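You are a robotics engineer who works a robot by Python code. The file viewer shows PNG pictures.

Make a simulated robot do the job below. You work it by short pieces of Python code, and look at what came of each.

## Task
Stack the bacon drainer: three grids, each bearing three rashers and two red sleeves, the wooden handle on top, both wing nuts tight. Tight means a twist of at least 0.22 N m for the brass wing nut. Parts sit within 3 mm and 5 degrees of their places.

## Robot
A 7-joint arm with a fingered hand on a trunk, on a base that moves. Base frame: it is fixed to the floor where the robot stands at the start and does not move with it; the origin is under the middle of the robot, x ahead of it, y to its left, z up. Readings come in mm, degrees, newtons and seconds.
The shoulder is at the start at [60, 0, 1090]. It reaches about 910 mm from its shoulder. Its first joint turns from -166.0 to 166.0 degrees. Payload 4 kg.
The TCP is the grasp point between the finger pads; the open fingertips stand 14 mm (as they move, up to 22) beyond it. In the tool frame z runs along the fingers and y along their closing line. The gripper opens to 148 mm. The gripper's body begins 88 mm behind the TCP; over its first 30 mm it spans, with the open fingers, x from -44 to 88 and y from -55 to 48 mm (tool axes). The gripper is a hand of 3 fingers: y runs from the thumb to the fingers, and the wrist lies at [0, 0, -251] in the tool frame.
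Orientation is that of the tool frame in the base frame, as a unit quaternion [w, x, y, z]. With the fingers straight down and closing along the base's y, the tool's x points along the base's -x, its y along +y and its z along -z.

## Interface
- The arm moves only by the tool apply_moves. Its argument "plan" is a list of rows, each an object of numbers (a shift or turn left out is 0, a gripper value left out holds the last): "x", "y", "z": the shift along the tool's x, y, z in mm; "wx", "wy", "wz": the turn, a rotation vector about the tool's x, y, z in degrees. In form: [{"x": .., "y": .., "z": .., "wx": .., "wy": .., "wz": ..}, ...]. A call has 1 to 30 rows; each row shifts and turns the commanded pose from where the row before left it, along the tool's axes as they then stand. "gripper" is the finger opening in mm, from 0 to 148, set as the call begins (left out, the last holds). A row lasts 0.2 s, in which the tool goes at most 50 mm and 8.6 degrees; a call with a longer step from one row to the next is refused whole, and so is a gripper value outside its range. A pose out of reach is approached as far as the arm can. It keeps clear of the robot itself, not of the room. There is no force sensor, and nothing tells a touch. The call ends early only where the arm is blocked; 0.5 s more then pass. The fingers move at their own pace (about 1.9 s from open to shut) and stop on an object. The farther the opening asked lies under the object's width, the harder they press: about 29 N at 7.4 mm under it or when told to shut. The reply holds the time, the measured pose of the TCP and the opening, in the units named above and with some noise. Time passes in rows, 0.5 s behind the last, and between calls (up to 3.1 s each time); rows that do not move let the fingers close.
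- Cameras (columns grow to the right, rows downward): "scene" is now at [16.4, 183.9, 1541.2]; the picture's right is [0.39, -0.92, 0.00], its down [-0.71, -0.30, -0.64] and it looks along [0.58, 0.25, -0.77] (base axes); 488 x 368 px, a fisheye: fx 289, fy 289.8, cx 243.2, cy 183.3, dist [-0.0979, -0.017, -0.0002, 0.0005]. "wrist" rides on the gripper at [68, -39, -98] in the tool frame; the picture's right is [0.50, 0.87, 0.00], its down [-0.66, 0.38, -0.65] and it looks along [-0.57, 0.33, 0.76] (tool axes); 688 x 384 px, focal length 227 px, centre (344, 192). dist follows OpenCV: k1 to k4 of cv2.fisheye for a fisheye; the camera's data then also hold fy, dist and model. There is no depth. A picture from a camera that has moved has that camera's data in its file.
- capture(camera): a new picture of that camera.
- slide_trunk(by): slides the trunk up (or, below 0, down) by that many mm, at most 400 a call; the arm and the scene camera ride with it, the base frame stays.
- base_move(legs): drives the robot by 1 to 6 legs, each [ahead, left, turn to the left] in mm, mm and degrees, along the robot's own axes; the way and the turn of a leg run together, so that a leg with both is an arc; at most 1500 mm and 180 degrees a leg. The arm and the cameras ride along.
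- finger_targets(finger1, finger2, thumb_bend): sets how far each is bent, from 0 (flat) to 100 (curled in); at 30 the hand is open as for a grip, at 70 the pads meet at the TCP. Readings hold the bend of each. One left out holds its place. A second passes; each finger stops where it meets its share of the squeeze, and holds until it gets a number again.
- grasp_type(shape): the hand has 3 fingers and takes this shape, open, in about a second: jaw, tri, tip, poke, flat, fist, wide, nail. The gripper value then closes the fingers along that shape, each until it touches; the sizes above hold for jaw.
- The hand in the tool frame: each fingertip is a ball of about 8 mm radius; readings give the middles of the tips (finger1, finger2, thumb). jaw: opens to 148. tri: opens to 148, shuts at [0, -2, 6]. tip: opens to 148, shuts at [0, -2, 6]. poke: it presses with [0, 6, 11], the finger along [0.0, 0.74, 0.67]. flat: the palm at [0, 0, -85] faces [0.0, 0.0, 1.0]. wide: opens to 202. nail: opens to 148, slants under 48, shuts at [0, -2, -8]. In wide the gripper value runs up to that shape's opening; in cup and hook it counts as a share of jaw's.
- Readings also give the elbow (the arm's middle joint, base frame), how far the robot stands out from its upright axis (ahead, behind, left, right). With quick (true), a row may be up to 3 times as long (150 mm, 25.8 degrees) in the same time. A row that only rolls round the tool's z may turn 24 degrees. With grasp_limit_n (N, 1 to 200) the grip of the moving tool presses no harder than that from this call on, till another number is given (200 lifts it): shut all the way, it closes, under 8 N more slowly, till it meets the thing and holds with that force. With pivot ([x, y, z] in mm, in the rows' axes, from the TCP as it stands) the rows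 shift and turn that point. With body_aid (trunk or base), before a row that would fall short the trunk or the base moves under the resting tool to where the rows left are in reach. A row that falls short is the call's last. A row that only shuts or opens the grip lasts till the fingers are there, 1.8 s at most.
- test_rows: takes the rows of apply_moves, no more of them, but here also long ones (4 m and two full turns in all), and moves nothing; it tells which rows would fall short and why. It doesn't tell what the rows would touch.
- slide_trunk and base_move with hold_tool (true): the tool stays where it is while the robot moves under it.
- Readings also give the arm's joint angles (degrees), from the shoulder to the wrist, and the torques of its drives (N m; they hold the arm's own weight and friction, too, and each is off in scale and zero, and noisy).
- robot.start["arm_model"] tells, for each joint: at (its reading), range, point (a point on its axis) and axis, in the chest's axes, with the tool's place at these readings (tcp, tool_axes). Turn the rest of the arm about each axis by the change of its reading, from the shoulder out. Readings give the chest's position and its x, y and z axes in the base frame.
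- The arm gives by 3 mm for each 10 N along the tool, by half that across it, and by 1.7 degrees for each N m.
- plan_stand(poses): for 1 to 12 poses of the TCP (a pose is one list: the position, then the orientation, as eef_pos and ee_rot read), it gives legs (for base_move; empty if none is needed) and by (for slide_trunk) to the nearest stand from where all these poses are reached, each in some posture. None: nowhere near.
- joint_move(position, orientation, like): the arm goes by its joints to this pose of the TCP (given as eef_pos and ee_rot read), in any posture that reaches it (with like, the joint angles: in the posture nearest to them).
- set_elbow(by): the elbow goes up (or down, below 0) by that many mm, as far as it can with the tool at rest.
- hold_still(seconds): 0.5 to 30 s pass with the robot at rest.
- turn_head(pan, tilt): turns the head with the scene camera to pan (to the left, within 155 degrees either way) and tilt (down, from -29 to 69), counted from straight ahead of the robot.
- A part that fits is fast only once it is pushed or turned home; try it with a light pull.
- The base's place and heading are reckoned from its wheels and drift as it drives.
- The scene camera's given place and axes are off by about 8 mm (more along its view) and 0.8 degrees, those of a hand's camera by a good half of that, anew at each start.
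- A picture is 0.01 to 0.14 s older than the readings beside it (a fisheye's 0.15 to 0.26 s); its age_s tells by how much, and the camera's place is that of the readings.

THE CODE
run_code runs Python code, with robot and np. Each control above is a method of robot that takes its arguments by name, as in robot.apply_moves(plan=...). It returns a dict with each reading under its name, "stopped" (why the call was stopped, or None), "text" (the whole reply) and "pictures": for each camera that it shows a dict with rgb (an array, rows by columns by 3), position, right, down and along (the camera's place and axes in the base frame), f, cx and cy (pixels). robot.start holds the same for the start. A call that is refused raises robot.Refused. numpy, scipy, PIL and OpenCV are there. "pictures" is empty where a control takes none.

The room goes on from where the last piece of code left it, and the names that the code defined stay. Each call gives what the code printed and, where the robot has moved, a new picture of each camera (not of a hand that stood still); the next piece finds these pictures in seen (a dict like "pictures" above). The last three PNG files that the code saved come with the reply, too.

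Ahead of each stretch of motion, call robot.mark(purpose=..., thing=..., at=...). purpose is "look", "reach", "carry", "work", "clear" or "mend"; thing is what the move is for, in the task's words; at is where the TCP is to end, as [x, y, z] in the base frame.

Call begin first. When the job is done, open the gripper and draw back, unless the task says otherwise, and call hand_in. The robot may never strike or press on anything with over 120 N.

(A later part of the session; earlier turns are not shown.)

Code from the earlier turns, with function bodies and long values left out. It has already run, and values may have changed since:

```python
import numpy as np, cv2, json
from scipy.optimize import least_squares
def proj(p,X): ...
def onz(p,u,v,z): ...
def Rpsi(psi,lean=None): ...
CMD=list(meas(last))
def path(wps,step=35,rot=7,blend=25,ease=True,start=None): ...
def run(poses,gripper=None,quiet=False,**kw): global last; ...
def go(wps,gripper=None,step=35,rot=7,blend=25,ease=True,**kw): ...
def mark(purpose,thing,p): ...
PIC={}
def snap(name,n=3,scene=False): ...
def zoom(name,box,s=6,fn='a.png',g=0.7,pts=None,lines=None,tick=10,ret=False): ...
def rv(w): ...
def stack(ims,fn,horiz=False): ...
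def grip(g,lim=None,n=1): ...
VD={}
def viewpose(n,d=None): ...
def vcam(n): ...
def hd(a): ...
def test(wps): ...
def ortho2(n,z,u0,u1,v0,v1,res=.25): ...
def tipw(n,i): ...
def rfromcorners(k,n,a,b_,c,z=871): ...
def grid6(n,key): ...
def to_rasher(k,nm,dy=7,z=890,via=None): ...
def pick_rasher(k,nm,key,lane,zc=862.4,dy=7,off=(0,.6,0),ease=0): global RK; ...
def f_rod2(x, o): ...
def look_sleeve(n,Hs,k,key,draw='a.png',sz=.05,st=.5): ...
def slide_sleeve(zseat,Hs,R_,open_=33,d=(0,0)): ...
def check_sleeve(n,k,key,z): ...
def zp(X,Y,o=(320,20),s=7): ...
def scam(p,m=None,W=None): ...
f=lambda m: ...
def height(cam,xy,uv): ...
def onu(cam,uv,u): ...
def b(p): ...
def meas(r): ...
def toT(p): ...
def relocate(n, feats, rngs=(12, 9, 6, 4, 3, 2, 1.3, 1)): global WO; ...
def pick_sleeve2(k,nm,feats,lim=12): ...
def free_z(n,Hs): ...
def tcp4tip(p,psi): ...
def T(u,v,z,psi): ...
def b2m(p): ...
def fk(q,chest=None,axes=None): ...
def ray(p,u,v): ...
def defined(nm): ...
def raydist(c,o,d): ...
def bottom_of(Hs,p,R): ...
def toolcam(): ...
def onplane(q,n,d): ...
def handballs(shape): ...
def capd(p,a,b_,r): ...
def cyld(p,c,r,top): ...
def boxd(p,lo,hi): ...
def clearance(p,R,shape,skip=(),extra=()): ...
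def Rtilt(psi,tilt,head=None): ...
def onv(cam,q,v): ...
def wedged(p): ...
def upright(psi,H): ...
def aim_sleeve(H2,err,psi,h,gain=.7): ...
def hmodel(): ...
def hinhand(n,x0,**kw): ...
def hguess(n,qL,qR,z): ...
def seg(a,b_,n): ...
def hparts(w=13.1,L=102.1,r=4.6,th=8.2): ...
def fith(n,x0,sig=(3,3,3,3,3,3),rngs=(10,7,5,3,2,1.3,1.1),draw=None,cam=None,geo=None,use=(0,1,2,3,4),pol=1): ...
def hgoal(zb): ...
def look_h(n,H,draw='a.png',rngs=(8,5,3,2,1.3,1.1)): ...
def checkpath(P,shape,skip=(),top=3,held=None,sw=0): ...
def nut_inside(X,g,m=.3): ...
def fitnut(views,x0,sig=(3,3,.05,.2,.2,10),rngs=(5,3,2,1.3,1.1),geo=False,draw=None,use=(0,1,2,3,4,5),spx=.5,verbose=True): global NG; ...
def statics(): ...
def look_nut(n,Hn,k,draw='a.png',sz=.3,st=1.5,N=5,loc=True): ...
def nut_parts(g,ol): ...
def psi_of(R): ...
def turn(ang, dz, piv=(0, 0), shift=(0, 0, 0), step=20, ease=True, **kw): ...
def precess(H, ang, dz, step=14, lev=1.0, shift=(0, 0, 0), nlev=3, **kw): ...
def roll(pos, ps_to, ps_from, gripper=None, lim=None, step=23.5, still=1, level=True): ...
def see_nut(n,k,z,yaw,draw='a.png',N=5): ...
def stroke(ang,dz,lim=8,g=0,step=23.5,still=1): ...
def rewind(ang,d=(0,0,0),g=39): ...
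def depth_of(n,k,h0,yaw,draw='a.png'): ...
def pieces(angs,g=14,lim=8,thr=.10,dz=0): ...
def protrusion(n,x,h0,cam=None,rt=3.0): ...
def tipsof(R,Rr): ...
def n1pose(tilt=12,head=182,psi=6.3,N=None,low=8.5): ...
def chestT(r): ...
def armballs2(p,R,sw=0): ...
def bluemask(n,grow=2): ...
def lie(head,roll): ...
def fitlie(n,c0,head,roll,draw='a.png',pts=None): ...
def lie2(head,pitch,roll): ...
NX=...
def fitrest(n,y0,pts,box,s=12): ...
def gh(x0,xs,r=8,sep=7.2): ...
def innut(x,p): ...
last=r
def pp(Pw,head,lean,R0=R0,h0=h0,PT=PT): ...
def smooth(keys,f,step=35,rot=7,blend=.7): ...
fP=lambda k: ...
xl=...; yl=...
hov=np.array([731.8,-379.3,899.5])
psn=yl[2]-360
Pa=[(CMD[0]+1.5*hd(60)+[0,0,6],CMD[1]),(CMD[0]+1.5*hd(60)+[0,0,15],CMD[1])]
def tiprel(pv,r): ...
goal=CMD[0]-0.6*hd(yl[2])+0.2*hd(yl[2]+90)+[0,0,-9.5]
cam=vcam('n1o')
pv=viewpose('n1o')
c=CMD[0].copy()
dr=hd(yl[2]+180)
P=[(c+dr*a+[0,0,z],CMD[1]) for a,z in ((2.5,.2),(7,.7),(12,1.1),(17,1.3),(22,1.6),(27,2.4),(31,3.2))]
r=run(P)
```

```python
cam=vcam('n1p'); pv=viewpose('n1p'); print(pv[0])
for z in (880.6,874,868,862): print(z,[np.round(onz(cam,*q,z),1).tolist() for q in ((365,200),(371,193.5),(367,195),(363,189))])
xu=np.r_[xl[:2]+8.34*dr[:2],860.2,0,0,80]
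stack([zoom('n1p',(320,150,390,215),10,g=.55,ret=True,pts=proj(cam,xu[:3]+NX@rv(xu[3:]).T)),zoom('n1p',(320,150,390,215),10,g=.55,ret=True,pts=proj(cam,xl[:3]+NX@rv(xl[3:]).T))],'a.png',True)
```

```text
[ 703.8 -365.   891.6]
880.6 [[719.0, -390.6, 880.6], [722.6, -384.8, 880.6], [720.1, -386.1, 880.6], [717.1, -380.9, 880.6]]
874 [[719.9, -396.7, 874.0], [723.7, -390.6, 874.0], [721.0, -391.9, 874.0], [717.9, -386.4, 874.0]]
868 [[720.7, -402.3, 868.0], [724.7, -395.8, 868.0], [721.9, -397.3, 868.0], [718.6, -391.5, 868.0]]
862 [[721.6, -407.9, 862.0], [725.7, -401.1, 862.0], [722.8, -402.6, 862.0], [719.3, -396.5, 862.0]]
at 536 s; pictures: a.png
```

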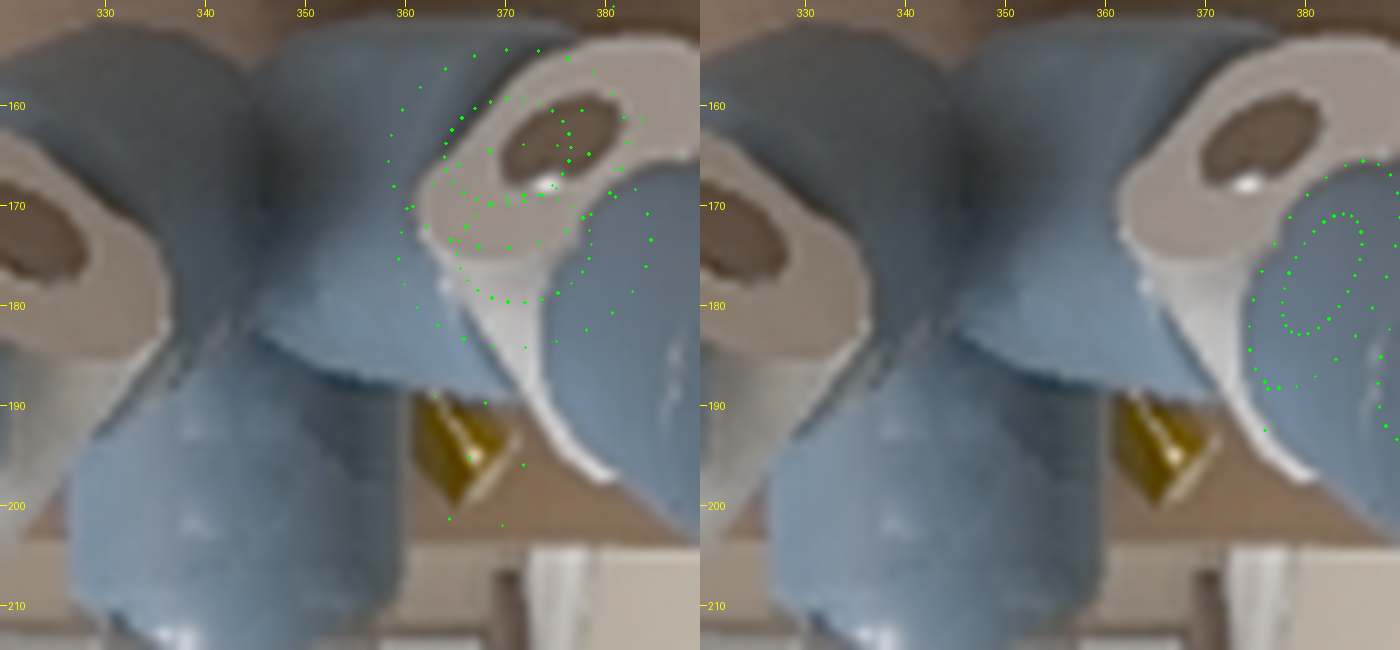

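```python
goal=CMD[0]+[-1.5,1,1.5]; mark('reach','brass wing nut',goal)
r=run([(goal,CMD[1])]*2,gripper=58,grasp_limit_n=8); print(r['fingertips'])
snap('n1q',5); cam=vcam('n1q'); pv=viewpose('n1q'); print(pv[0])
x=fitnut([(bluemask('n1q',1),cam)],[726,-375.4,860.2,0,0,59],sig=(3,3,.05,.2,.2,10),use=(0,1,2,3,5),draw='a.png')
```

```text
t 536.4 stop None pos [ 701.6 -363.2  891.7] err [-1.3 -0.8 -3. ] psi -29.9 rerr [0.04, -0.11, -0.05] gap 55.7 q [5.9, 41.7, -57.4, 78.3, 35.0, 78.6, -33.5]
[[30.6, 18.0, 6.3], [-31.1, 18.6, 6.7], [0.9, -35.8, 5.7]]
[ 701.9 -363.3  893. ]
nut [725.57, -375.59, 860.2, -0.0, 0.01, 65.87] 0:13/0.28 1:8/0.35 2:7/0.27
at 536 s; pictures: scene, wrist, a.png
```

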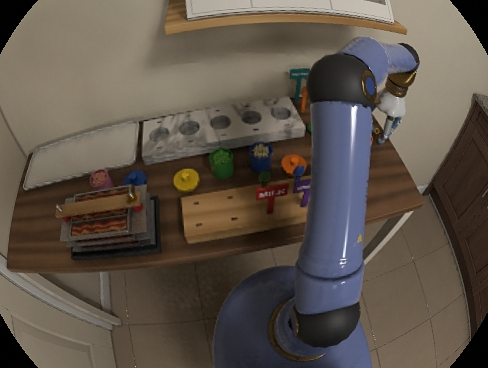

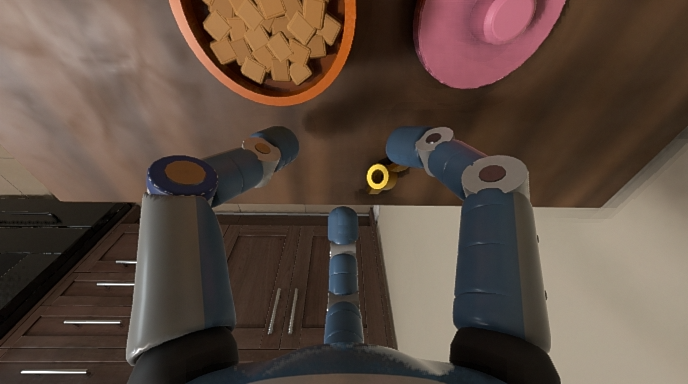

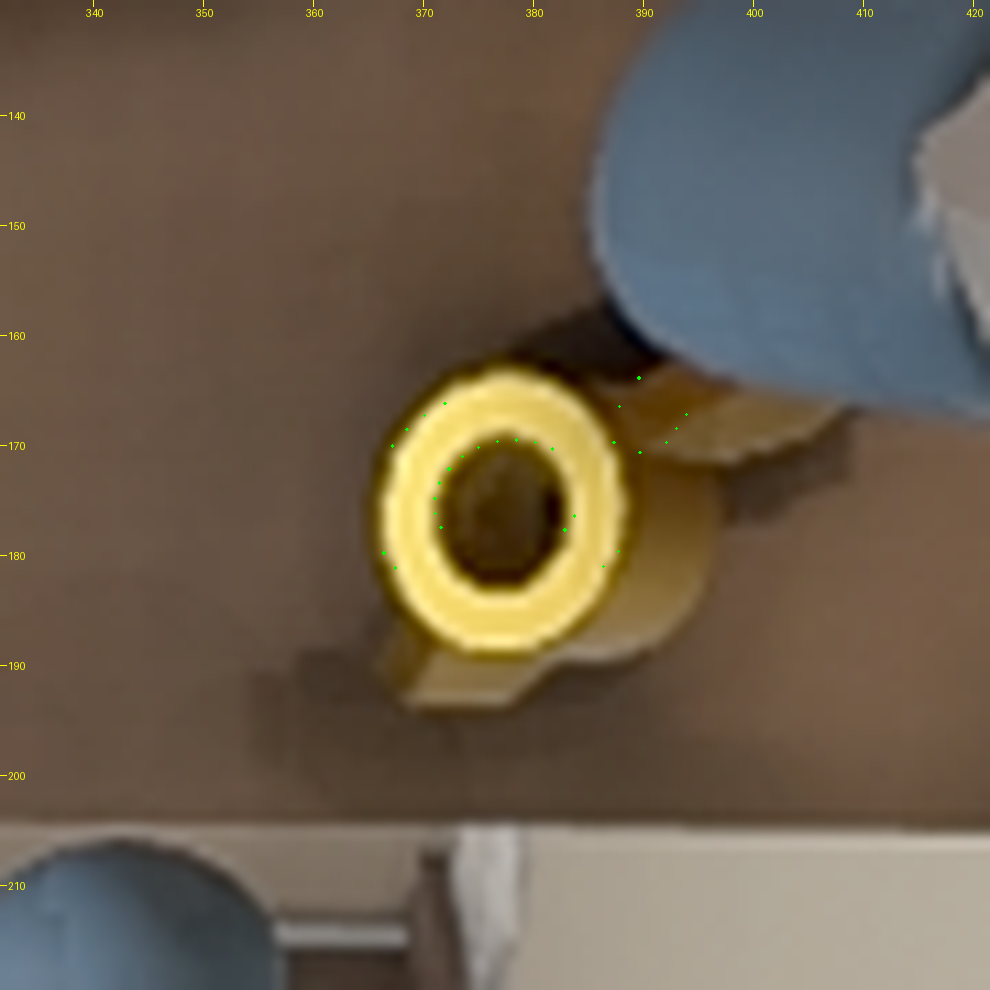

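```python
NX[-12:,2]=np.where(NX[-12:,2]<10,6.,NX[-12:,2])
c0=onz(cam,377.2,176.2,874); print(c0)
yl,xl=fitrest('n1q',[*c0[:2],335,-35,0],[((0,0,0),(377.2,176.2)),((-16.6,1.84,6),(368.8,193.7)),((-16.6,1.84,20.4),(377.5,193.5)),((11,1.84,20.4),(408.5,166.5)),((8.34,1.84,11.46),(397,171.5))],(350,145,425,205),14)
tiprel(pv,last)
```

```text
[ 724.9 -374.9  874. ]
[ 725.5 -374.8  325.2  -36.5    1.9] [ 1.   0.1 -0.2 -0.6  1.9 -1.3 -2.6  2.1  0.1 -0.8]
[ 725.5 -374.8  874.3]
along -10.7 lateral 28.0 height 26.6
along -4.8 lateral -33.4 height 26.1
along -61.7 lateral -6.2 height 27.1
at 536 s; pictures: a.png
```

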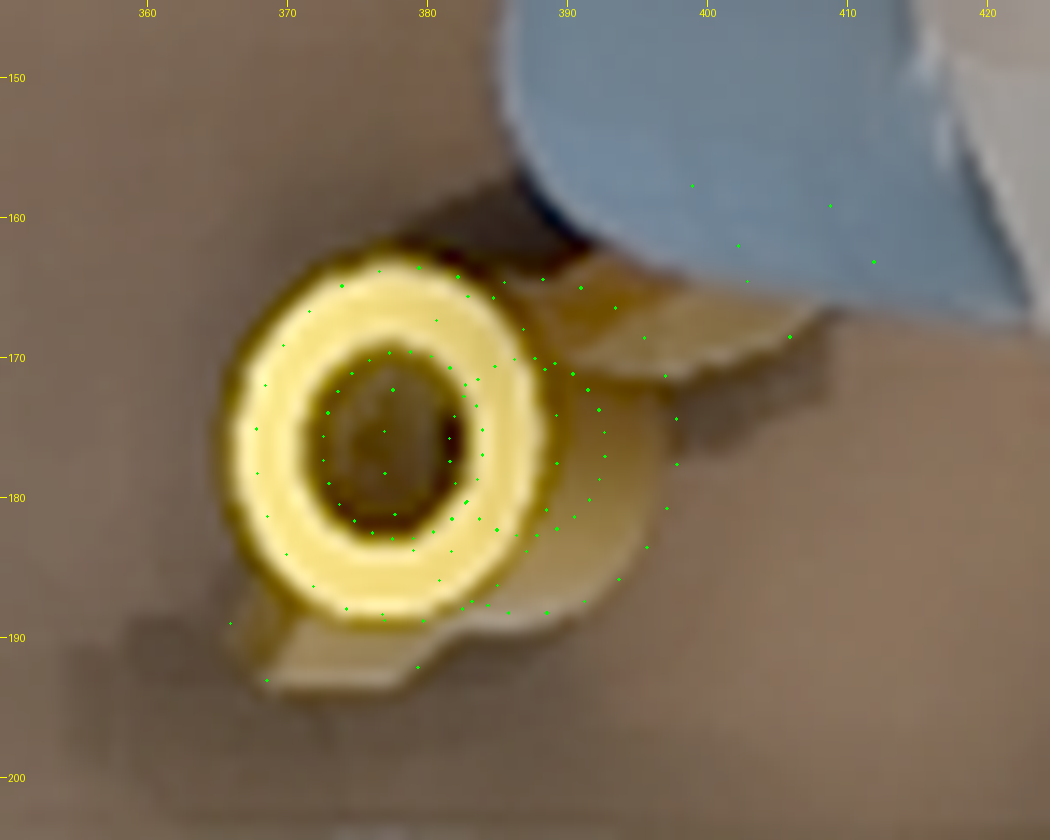

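```python
yl,xl=fitrest('n1q',[*c0[:2],320,-35,0],[((0,0,0),(377.2,176.2)),((0,0,0),(377.2,176.2)),((-16.6,1.84,6),(368.8,193.7)),((-16.6,1.84,20.4),(377.5,193.5)),((8.34,1.84,11.46),(397,171.5))],(350,145,425,205),14)
TH=np.array([0,-28,6.])
def thumbpose(s,h,R,lat=0): return np.r_[xl[:2],860.2+h]+s*hd(yl[2])+lat*hd(yl[2]+90)-R@TH
for tl,hh in ((0,140),(6,140),(6,180),(10,180),(10,200)):
    R=Rtilt(yl[2]-360,tl,hh); print(tl,hh); checkpath([(thumbpose(s,h,R),R) for s,h in ((5,33),(-7,24),(-45,22))],[(28,6),(38,-15.7),(56,-44.5),(35,-88)],('n2','n1','table'),3,sw=-32)
```

```text
[ 725.3 -375.3  322.4  -35.1   -0.7] [ 0.5  0.1  0.5  0.1 -1.1 -0.1  0.8  0.  -0.6 -0.2]
[ 725.3 -375.3  873.6]
0 140
[ 751 -395  899] 615 [(7.3, 'shelf', 'fore'), (46.6, 'ocup', 'th1'), (48.8, 'woodsigns', 'upper')]
[ 742 -388  890] 601 [(13.5, 'shelf', 'fore'), (33.5, 'ocup', 'th1'), (47.5, 'plid', 'f10')]
[ 712 -365  888] 565 [(10.4, 'ocup', 'th1'), (20.4, 'shelf', 'fore'), (28.4, 'plid', 'f10')]
6 140
[ 751 -395  902] 590 [(6.3, 'shelf', 'fore'), (41.2, 'ocup', 'th1'), (56.3, 'plid', 'th0')]
[ 741 -388  893] 576 [(15.0, 'shelf', 'fore'), (28.4, 'ocup', 'th1'), (48.4, 'plid', 'f10')]
[ 711 -364  891] 540 [(7.5, 'ocup', 'th1'), (26.7, 'shelf', 'body-251'), (29.9, 'plid', 'f10')]
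6 180
[ 751 -395  901] 596 [(9.4, 'shelf', 'fore'), (43.9, 'ocup', 'th1'), (56.3, 'plid', 'th0')]
[ 741 -388  892] 582 [(18.5, 'shelf', 'fore'), (31.3, 'ocup', 'th1'), (48.8, 'plid', 'f10')]
[ 711 -365  890] 546 [(10.2, 'ocup', 'th1'), (29.6, 'shelf', 'body-251'), (30.4, 'plid', 'f10')]
10 180
[ 750 -395  903] 583 [(15.0, 'shelf', 'fore'), (42.1, 'ocup', 'th1'), (56.3, 'plid', 'th0')]
[ 741 -388  894] 569 [(25.6, 'shelf', 'fore'), (30.0, 'ocup', 'th1'), (49.8, 'plid', 'f10')]
[ 710 -365  892] 533 [(10.3, 'ocup', 'th1'), (31.9, 'plid', 'f10'), (39.4, 'shelf', 'body-251')]
10 200
[ 750 -396  902] 594 [(15.9, 'shelf', 'fore'), (45.3, 'ocup', 'th1'), (56.3, 'plid', 'th0')]
[ 741 -389  893] 580 [(25.9, 'shelf', 'fore'), (33.2, 'ocup', 'th1'), (49.7, 'plid', 'f10')]
[ 711 -365  891] 544 [(12.7, 'ocup', 'th1'), (31.7, 'plid', 'f10'), (39.2, 'shelf', 'body-251')]
at 536 s; pictures: a.png
```

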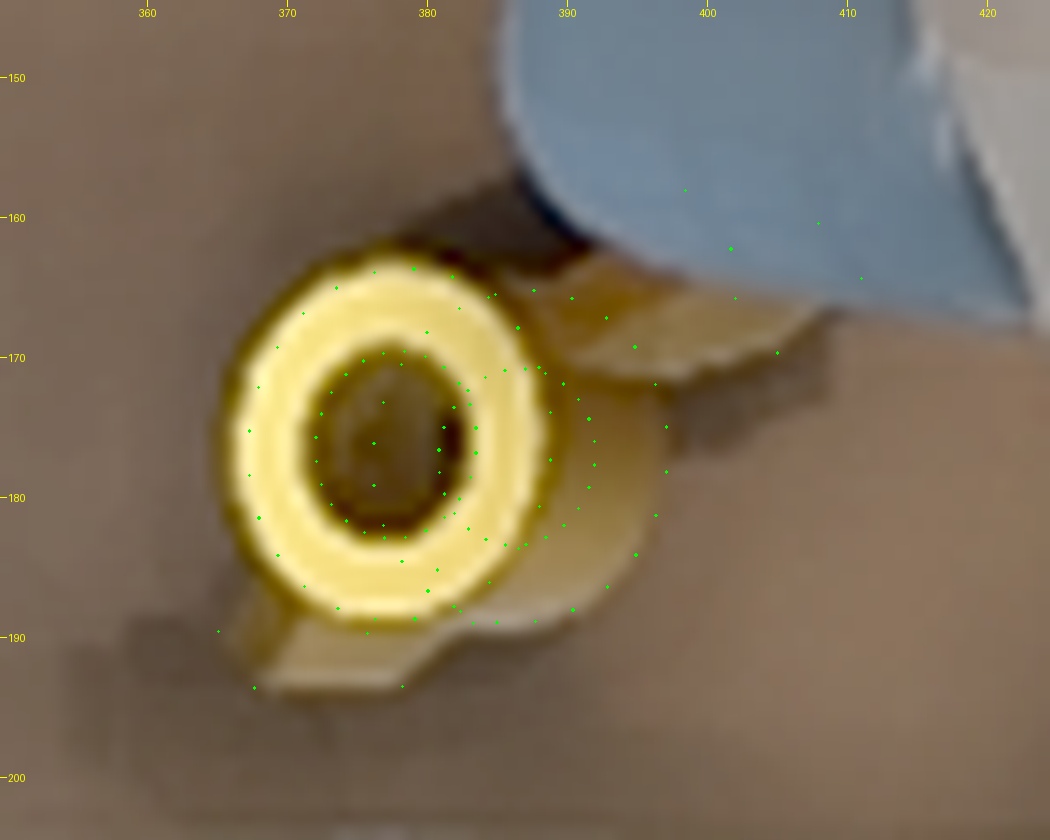

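```python
RB=Rtilt(yl[2]-360,10,185); off=np.array([1.3,0.6,3.0])
goal=thumbpose(5.5,33,RB)+off; mark('mend','brass wing nut',goal)
r=go([(thumbpose(-25,33,RB)+off,RB),(goal,RB)],gripper=40,step=18,rot=6,blend=8); print(r['joint torques'],r['fingertips'])
snap('n1r',5); cam=vcam('n1r'); pv=viewpose('n1r'); print(pv[0]); zoom('n1r',(265,105,355,185),11,g=.55,pts=proj(cam,xl[:3]+NX@rv(xl[3:]).T)); tiprel(pv,r)
```

```text
t 537.8 stop None pos [ 750.9 -396.4  900.8] err [-0.9 -1.1 -4.9] psi -38.0 rerr [0.15, 0.03, 0.09] gap 39.1 q [14.4, 45.1, -53.3, 68.1, 44.5, 79.1, -27.1]
[-0.24, -16.16, -4.14, -5.42, 0.32, -0.06, 0.0] [[23.6, 14.6, 5.1], [-23.7, 13.6, 6.2], [-0.4, -27.9, 6.7]]
[ 751.2 -395.7  902.5]
along 47.8 lateral 23.6 height 41.9
along 47.4 lateral -23.3 height 35.1
along 6.1 lateral 0.2 height 32.1
at 538 s; pictures: scene, wrist, a.png
```

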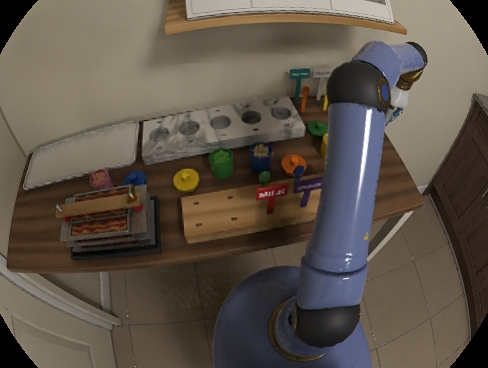

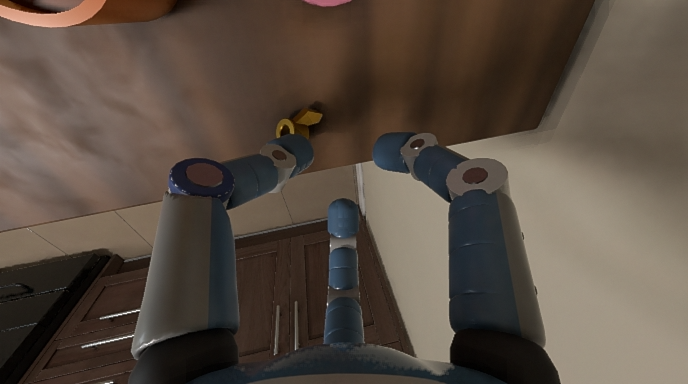

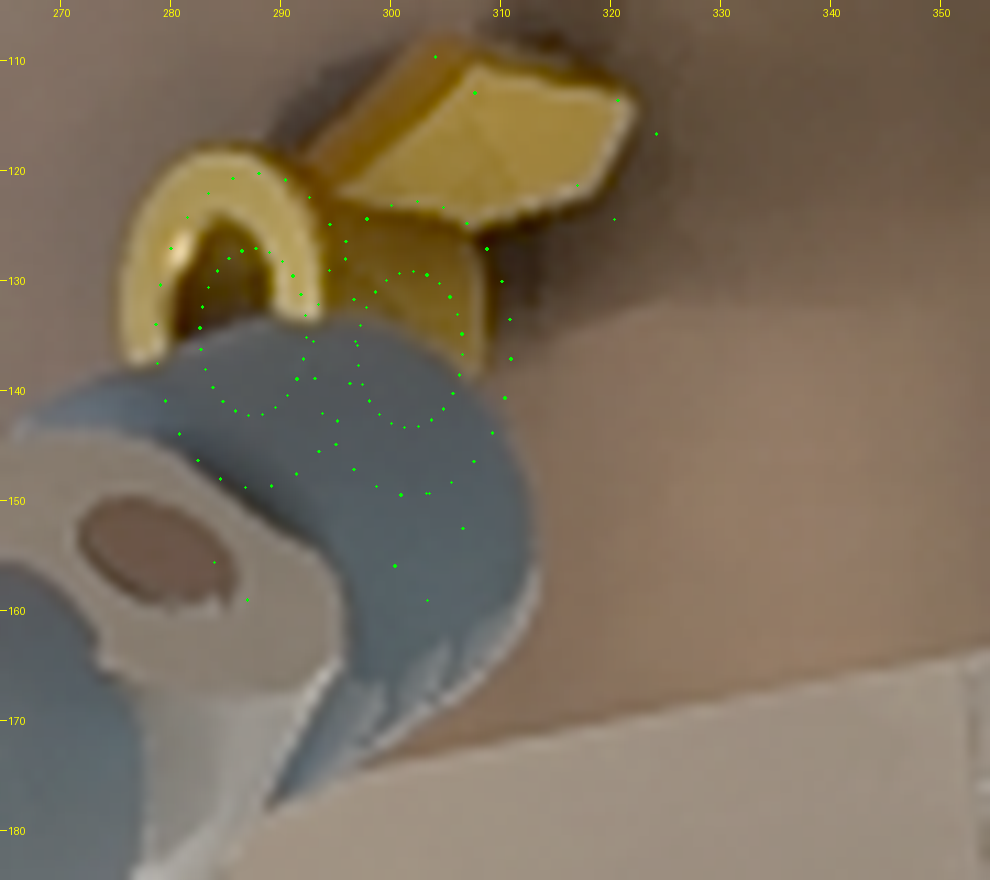

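```python
def usemeas(n,w=.75):
    p0=viewpose(n,np.zeros(6))[0]; VD[n]=np.r_[(PIC[n]['tcp']-p0)*w,0,0,0]; return viewpose(n)
pv=usemeas('n1r'); print(pv[0])
yl,xl=fitrest('n1r',yl,[((0,0,0),(284.7,131.8)),((0,0,0),(284.7,131.8)),((16.6,1.84,6),(307.3,110.3)),((16.6,1.84,20.4),(322.3,114.3)),((11,1.84,20.4),(318.3,122.2)),((16.6,-1.84,6),(303.5,107.8))],(265,100,345,165),13)
tiprel(pv,last)
```

```text
[ 751.  -396.2  901.2]
[ 724.6 -372.6  319.5  -39.7    1.9] [ 0.1  0.   0.1  0.  -0.1  0.5  0.2  0.3 -0.2 -0.1 -0.2 -0.8]
[ 724.6 -372.6  875.1]
along 49.1 lateral 23.8 height 40.6
along 50.9 lateral -23.0 height 33.8
along 8.5 lateral -1.6 height 30.9
at 538 s; pictures: a.png
```

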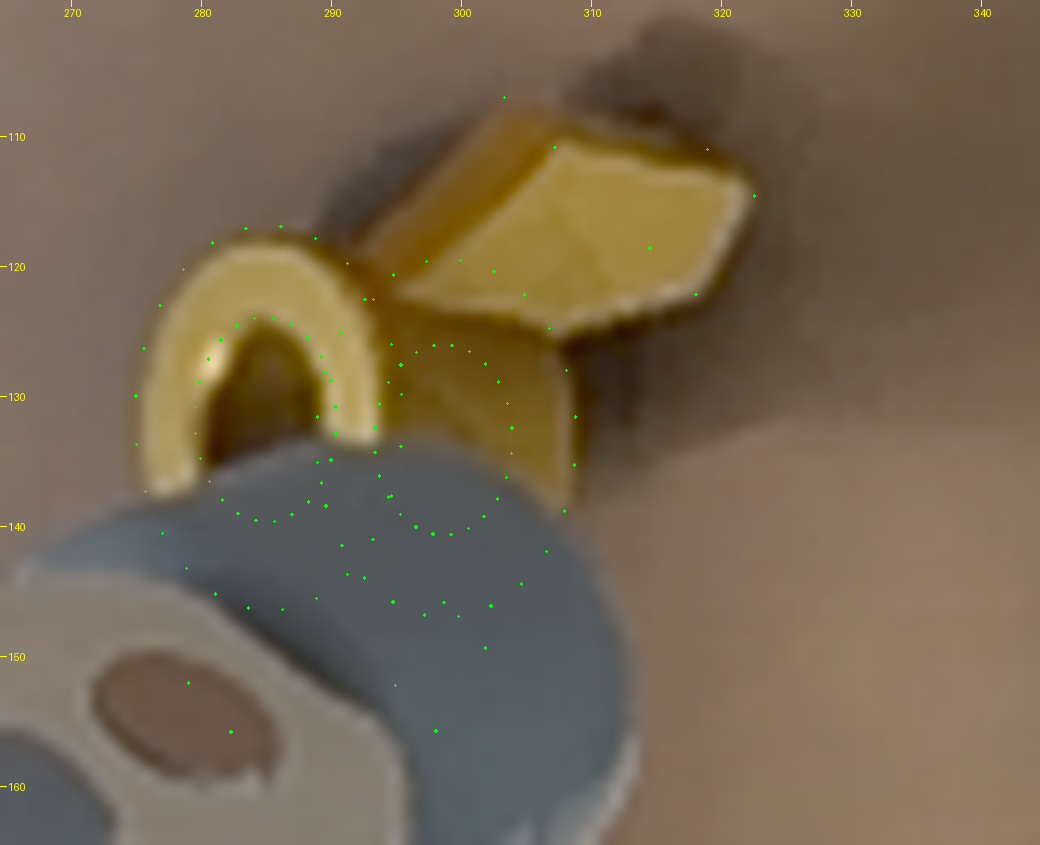

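```python
a_=hd(320.5); l_=hd(50.5); c=CMD[0]-1.8*a_+1.1*l_+[0,0,-6.2]
P=[(c+[0,0,3],RB),(c,RB)]+[(c-a_*s+[0,0,z],RB) for s,z in ((2.5,0),(6.5,-.6),(10.8,-2.2))]
mark('mend','brass wing nut',P[-1][0])
r=run(P); print(r['joint torques'],r['fingertips'])
snap('n1s',5); pv=usemeas('n1s',.5); cam=vcam('n1s'); print(pv[0]); zoom('n1s',(265,100,355,180),11,g=.55); tiprel(pv,r)
```

```text
t 539.3 stop None pos [ 741.1 -385.7  893.9] err [-1.6  0.7 -3.4] psi -37.9 rerr [0.05, -0.11, 0.24] gap 40.1 q [12.0, 43.0, -53.7, 73.7, 43.8, 76.1, -28.6]
[0.48, -15.38, -4.28, -5.47, 0.14, 0.01, -0.01] [[23.6, 14.6, 5.1], [-23.7, 13.6, 6.2], [-0.4, -27.9, 6.7]]
[ 741.3 -386.1  894.6]
along 35.1 lateral 25.2 height 34.0
along 37.1 lateral -21.6 height 27.2
along -5.4 lateral -0.2 height 24.2
at 539 s; pictures: scene, wrist, a.png
```

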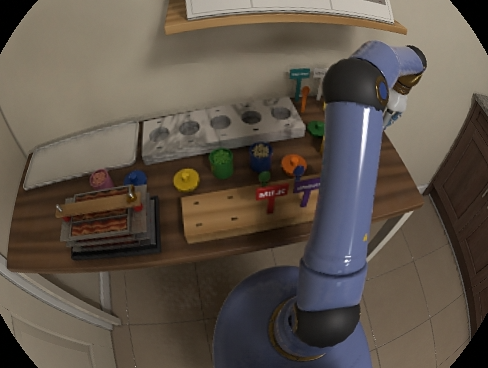

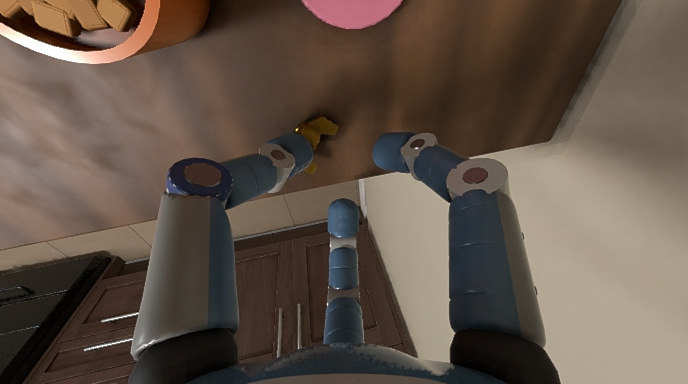

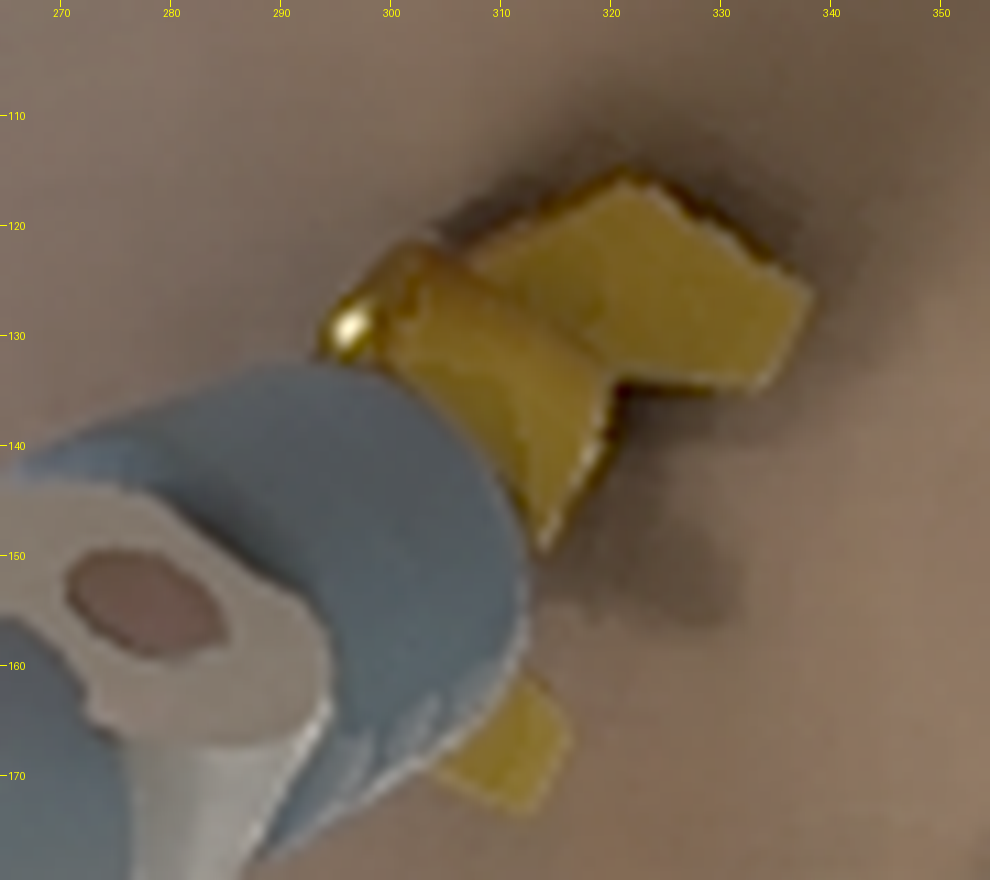

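```python
yl,xl=fitrest('n1s',[722,-371,320,0,-19],[((16.6,1.84,6),(321.5,115.7)),((16.6,1.84,20.4),(338.5,126.2)),((11,1.84,20.4),(333.7,134.6)),((-16.6,1.84,20.4),(312.3,173.7)),((-11,1.84,20.4),(316.6,166.3)),((8.1,1.84,11.46),(320.5,133.8))],(280,105,350,180),12)
tiprel(pv,last)
```

```text
[ 722.2 -364.7  310.   -17.7  -19.6] [-0.2  0.1 -0.7  0.8 -0.2  0.4  0.3 -0.3  0.2 -0.5  0.5 -0.7]
[ 722.2 -364.7  873.4]
along 38.0 lateral 27.5 height 34.0
along 47.7 lateral -18.3 height 27.2
along 2.3 lateral -4.3 height 24.2
at 539 s; pictures: a.png
```

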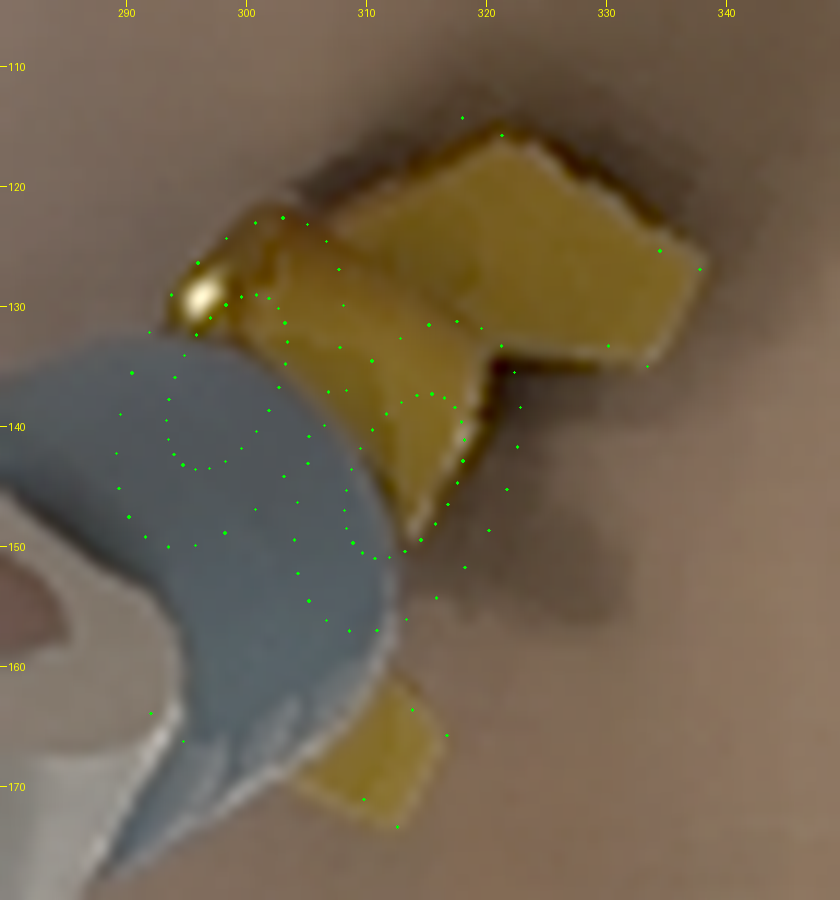

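```python
tt=np.radians(np.arange(0,360,2)); RIM=lambda z,r_=8.34:np.c_[r_*np.cos(tt),r_*np.sin(tt),0*tt+z]
def fitflat(n,y0,pts,rims,box,s=12,pitch=0):
    cam=vcam(n)
    def model(y): return np.r_[y[0],y[1],868.54+y[4],lie2(y[2],pitch,y[3])]
    def res(y):
        x=model(y); Rn=rv(x[3:]); X=np.array([p for p,_ in pts],float); o=list((proj(cam,x[:3]+X@Rn.T)-np.array([u for _,u in pts])).ravel())
        for z,u in rims:
            q=proj(cam,x[:3]+RIM(z)@Rn.T); j=np.argmin(np.linalg.norm(q-u,axis=1)); t_=q[(j+1)%len(q)]-q[j-1]; t_/=np.linalg.norm(t_); e=q[j]-u; o.append(e[0]*t_[1]-e[1]*t_[0])
        return np.r_[o,y[4]*.7]
    so=least_squares(res,y0); print(np.round(so.x,1),np.round(so.fun,1)); x=model(so.x)
    zoom(n,box,s,pts=proj(cam,x[:3]+NX@rv(x[3:]).T),g=.55); return np.r_[so.x[:3],pitch,so.x[3]],x
yl,xl=fitflat('n1s',[722,-369,320,-19,0],[((16.6,1.84,6),(321.5,115.7)),((16.6,1.84,20.4),(338.5,126.2)),((11,1.84,20.4),(333.7,134.6)),((-16.6,1.84,20.4),(312.3,173.7)),((-11,1.84,20.4),(316.6,166.3)),((8.1,1.84,11.46),(320.5,133.8))],
   [(11.46,(319,141)),(11.46,(314.7,149.3)),(0,(301.5,121.7)),(0,(294,129))],(280,105,350,180))
tiprel(pv,last)
```

```text
[ 721.1 -365.   314.   -18.9   -0.1] [-1.6 -1.2  0.6  1.5  0.8  1.1 -0.1  0.   0.1 -0.1 -0.3 -1.6 -0.2 -0.5
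 -0.  -1.3 -0.1]
along 40.4 lateral 25.8 height 34.0
along 46.9 lateral -20.6 height 27.2
along 2.6 lateral -3.5 height 24.2
at 539 s; pictures: a.png
```

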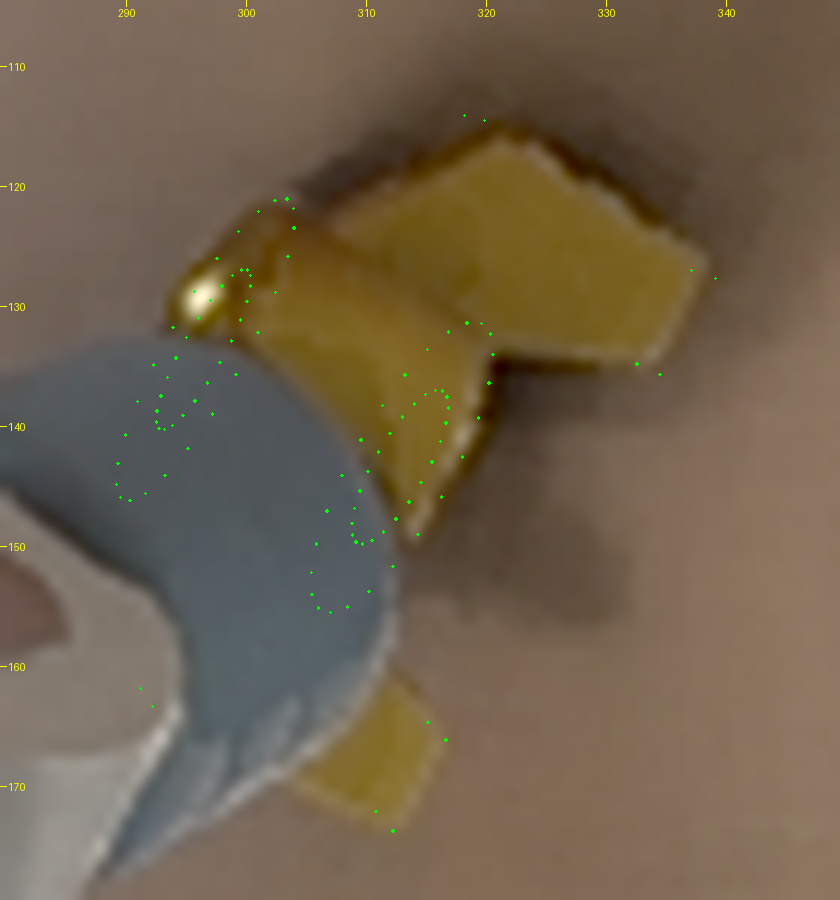

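```python
a_=hd(yl[2]); l_=hd(yl[2]+90); T_=CMD[0]+CMD[1]@TH; RB=Rtilt(yl[2]-360,10,185); c=T_+3.4*l_+0.2*a_-RB@TH
P=[(T_+1.2*l_+[0,0,3]-CMD[1]@TH,CMD[1]),(c+[0,0,3],RB),(c+[0,0,-3],RB)]
mark('mend','brass wing nut',P[-1][0])
r=run(P); print(r['joint torques'],r['fingertips'])
snap('n1t',5); pv=usemeas('n1t',.5); cam=vcam('n1t'); print(pv[0]); zoom('n1t',(275,105,350,180),12,g=.55,pts=proj(cam,xl[:3]+NX@rv(xl[3:]).T)); tiprel(pv,r)
```

```text
t 540.2 stop None pos [ 741.5 -386.9  893.3] err [-1.2  0.3 -0.5] psi -46.4 rerr [0.1, 0.11, 0.04] gap 40.7 q [11.8, 43.7, -54.7, 73.5, 44.5, 76.6, -20.6]
[0.11, -12.12, -2.95, -4.02, 0.15, -0.2, 0.02] [[23.6, 14.6, 5.1], [-23.7, 13.6, 6.2], [0.1, -27.4, 4.7]]
[ 741.5 -387.2  893.5]
along 45.0 lateral 23.3 height 33.0
along 44.5 lateral -23.4 height 25.4
along 3.4 lateral 0.2 height 25.7
at 540 s; pictures: scene, wrist, a.png
```

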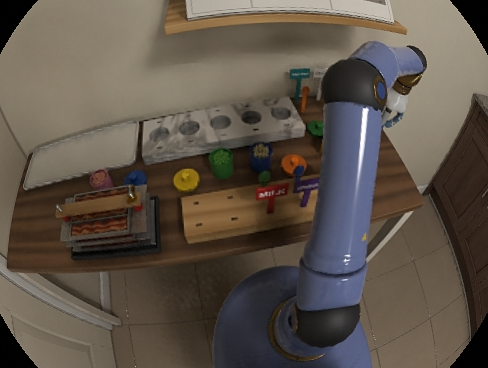

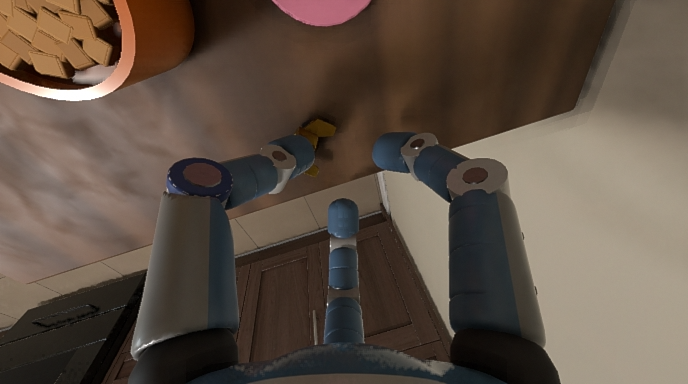

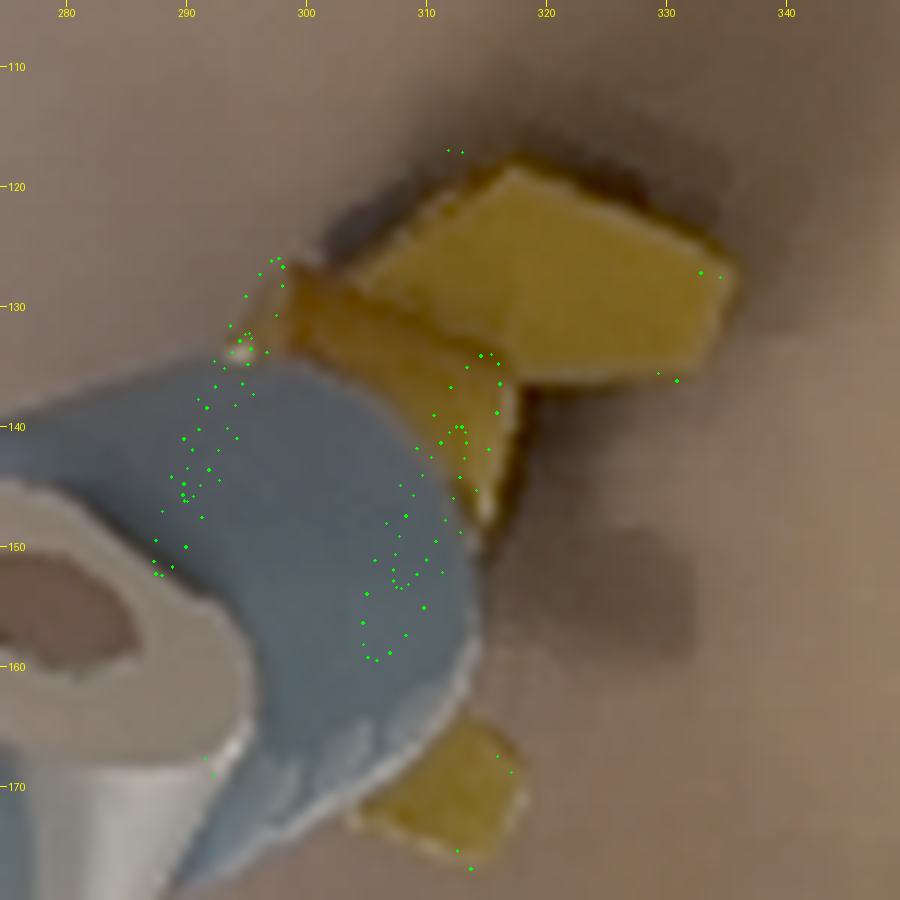

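```python
c=CMD[0].copy(); dr=hd(yl[2]+180+2)
P=[(c+dr*a+[0,0,z],CMD[1]) for a,z in ((2,.2),(6,.5),(10.5,.5),(15,.3),(19.5,0),(24,0),(27,.3))]
checkpath([(p_-off,R_) for p_,R_ in P[-2:]],[(28,6),(38,-15.7),(56,-44.5),(35,-88)],('n2','n1','table'),3,sw=-32)
mark('mend','brass wing nut',P[-1][0])
r=run(P); print(r['joint torques'],r['fingertips'])
snap('n1u',5); pv=usemeas('n1u',.5); cam=vcam('n1u'); print(pv[0]); zoom('n1u',(275,115,375,200),11,g=.55); tiprel(pv,r)
```

```text
[ 724 -371  891] 548 [(9.1, 'ocup', 'th1'), (33.3, 'shelf', 'body-251'), (37.0, 'plid', 'f10')]
[ 722 -369  891] 546 [(7.6, 'ocup', 'th1'), (34.0, 'shelf', 'body-251'), (35.6, 'plid', 'f10')]
t 541.9 stop None pos [ 722.1 -367.8  891.3] err [-1.2  0.7 -2.8] psi -46.2 rerr [0.11, -0.0, 0.2] gap 40.1 q [6.5, 40.0, -57.8, 82.1, 43.9, 73.5, -23.0]
[0.49, -13.42, -4.56, -5.92, 0.16, 0.07, 0.07] [[23.6, 14.6, 5.1], [-23.7, 13.6, 6.2], [-0.2, -27.5, 6.5]]
[ 722.3 -368.   891.6]
along 17.8 lateral 22.8 height 31.1
along 17.5 lateral -23.9 height 23.5
along -23.6 lateral -0.4 height 21.9
at 542 s; pictures: scene, wrist, a.png
```

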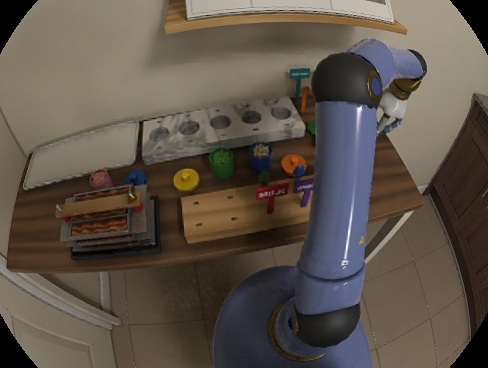

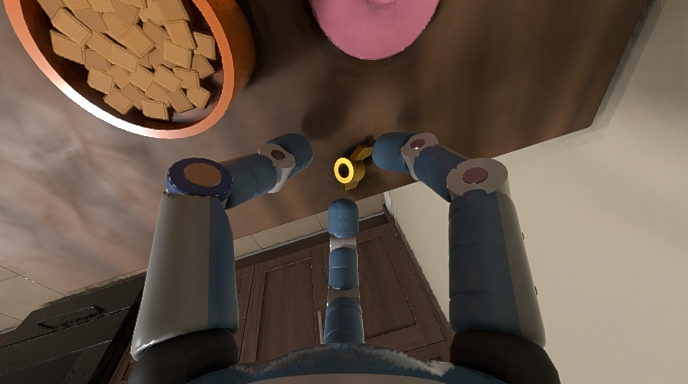

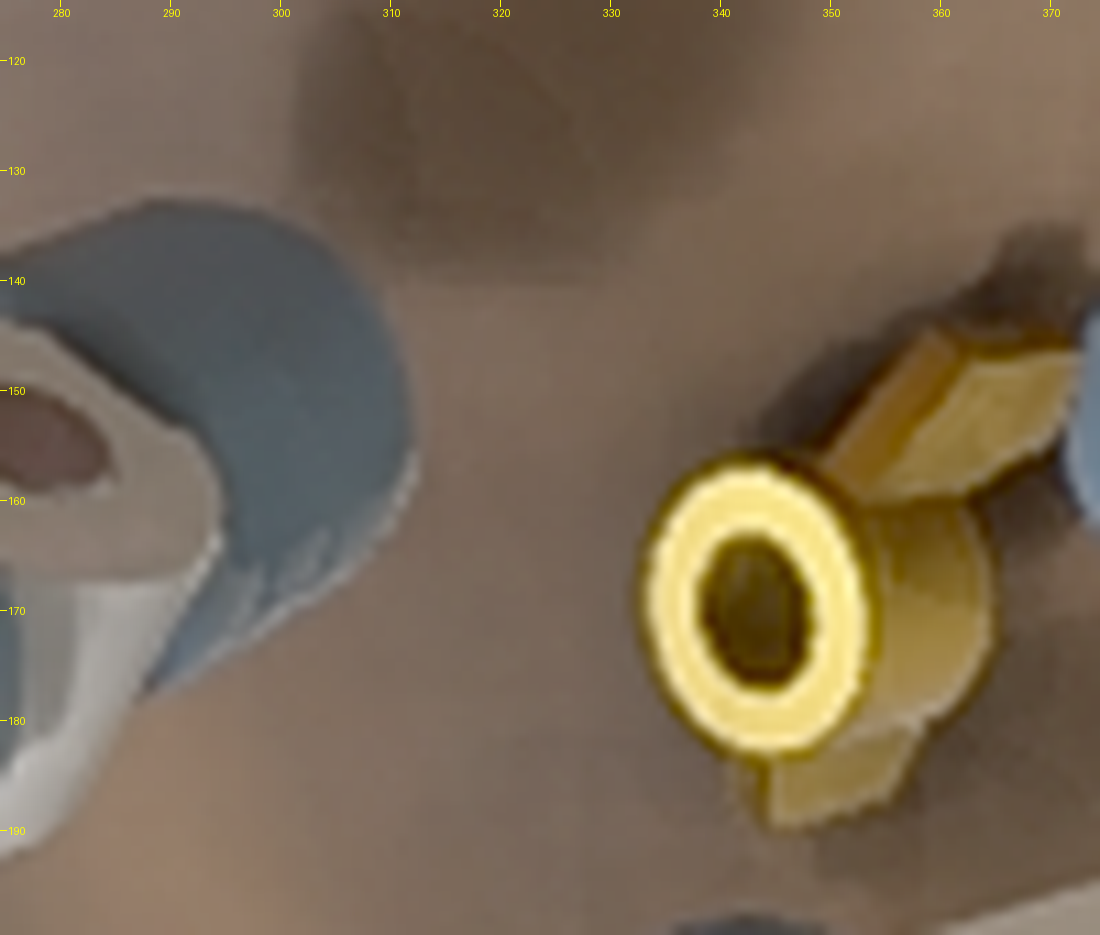

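```python
c0=onz(cam,343.3,169.8,874); print(c0)
yl,xl=fitrest('n1u',[*c0[:2],314,-35,0],[((0,0,0),(343.3,169.8)),((0,0,0),(343.3,169.8)),((16.6,1.84,6),(362,146.5)),((16.6,-1.84,6),(359,144.2)),((-16.6,1.84,6),(344.5,189.5)),((-16.6,1.84,20.4),(355.5,187.3)),((8.1,1.84,11.46),(362,160))],(320,135,385,200),13)
tiprel(pv,last)
```

```text
[ 724.5 -373.1  874. ]
[ 725.1 -373.2  321.7  -33.2   -1.3] [ 0.8 -0.5  0.8 -0.5  0.1  1.1 -1.   0.4 -1.4  0.6  0.7 -0.1  0.  -1. ]
[ 725.1 -373.2  873.5]
along 12.5 lateral 24.2 height 31.1
along 5.9 lateral -22.1 height 23.5
along -31.7 lateral 6.7 height 21.9
at 542 s; pictures: a.png
```

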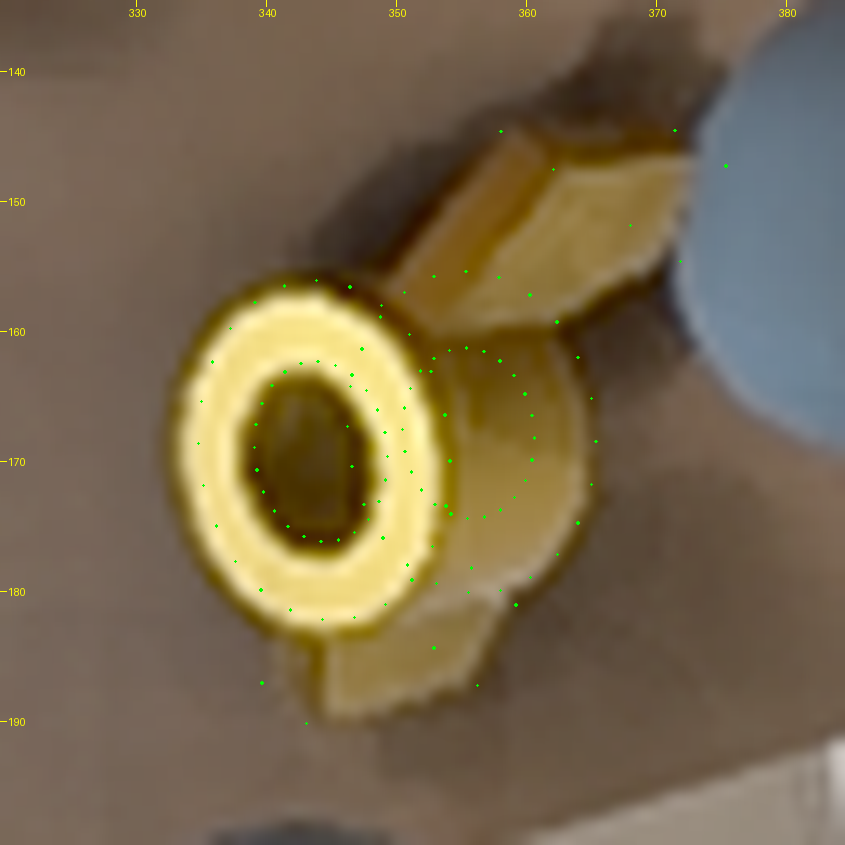

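```python
yl[2]=320; xl=np.r_[724.7,-373.2,873.9,lie2(320,-35.3,0)]
cen=np.r_[xl[:2],0]+4*hd(320); off=np.array([1.4,0.4,2.6])
goal=cen+[0,0,878.0]+off; Rg=Rpsi(20)
P=path([(cen+[0,0,891]+off,Rtilt(8,2,185)),(goal,Rg)],step=10,rot=16,blend=3)
checkpath([(p_-off,R_) for p_,R_ in P],'jaw36',('n2','n1','table'),3,sw=-32)
mark('mend','brass wing nut',goal)
r=run(P,gripper=36,quick=True); print(r['joint torques'],r['fingertips'])
snap('n1v',5); pv=usemeas('n1v',.5); cam=vcam('n1v'); print(pv[0]); zoom('n1v',(300,130,390,210),11,g=.55,pts=proj(cam,xl[:3]+NX@rv(xl[3:]).T)); tiprel(pv,r)
```

```text
[ 723 -370  891] 552 [(14.5, 'ocup', 'th1'), (30.4, 'shelf', 'body-251'), (34.3, 'plid', 'f10')]
[ 724 -372  891] 562 [(25.8, 'shelf', 'body-251'), (27.5, 'ocup', 'th1'), (30.9, 'plid', 'f10')]
[ 726 -374  891] 571 [(20.9, 'shelf', 'fore'), (28.7, 'plid', 'f10'), (41.4, 'ocup', 'th1')]
[ 728 -376  891] 577 [(17.3, 'shelf', 'fore'), (27.7, 'plid', 'f10'), (40.7, 'ocup', 'f11')]
[ 728 -376  882] 579 [(21.4, 'shelf', 'fore'), (23.6, 'plid', 'f10'), (31.6, 'ocup', 'f11')]
[ 728 -376  878] 579 [(21.8, 'plid', 'f10'), (23.5, 'shelf', 'fore'), (27.3, 'ocup', 'f11')]
t 543.6 stop None pos [ 728.7 -376.1  875.5] err [-0.4 -0.7 -5.1] psi 20.4 rerr [0.32, -0.01, 0.35] gap 36.2 q [13.8, 43.2, -45.4, 71.0, 30.1, 77.7, -78.0]
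[0.07, -15.67, -4.13, -5.66, 0.02, 0.02, 0.06] [[22.3, 13.2, 5.3], [-22.0, 13.1, 6.5], [0.5, -25.8, 6.2]]
[ 728.8 -376.   876.5]
along -7.9 lateral 23.0 height 11.1
along 30.5 lateral 0.9 height 9.8
along -8.3 lateral -21.7 height 10.1
at 544 s; pictures: scene, wrist, a.png
```

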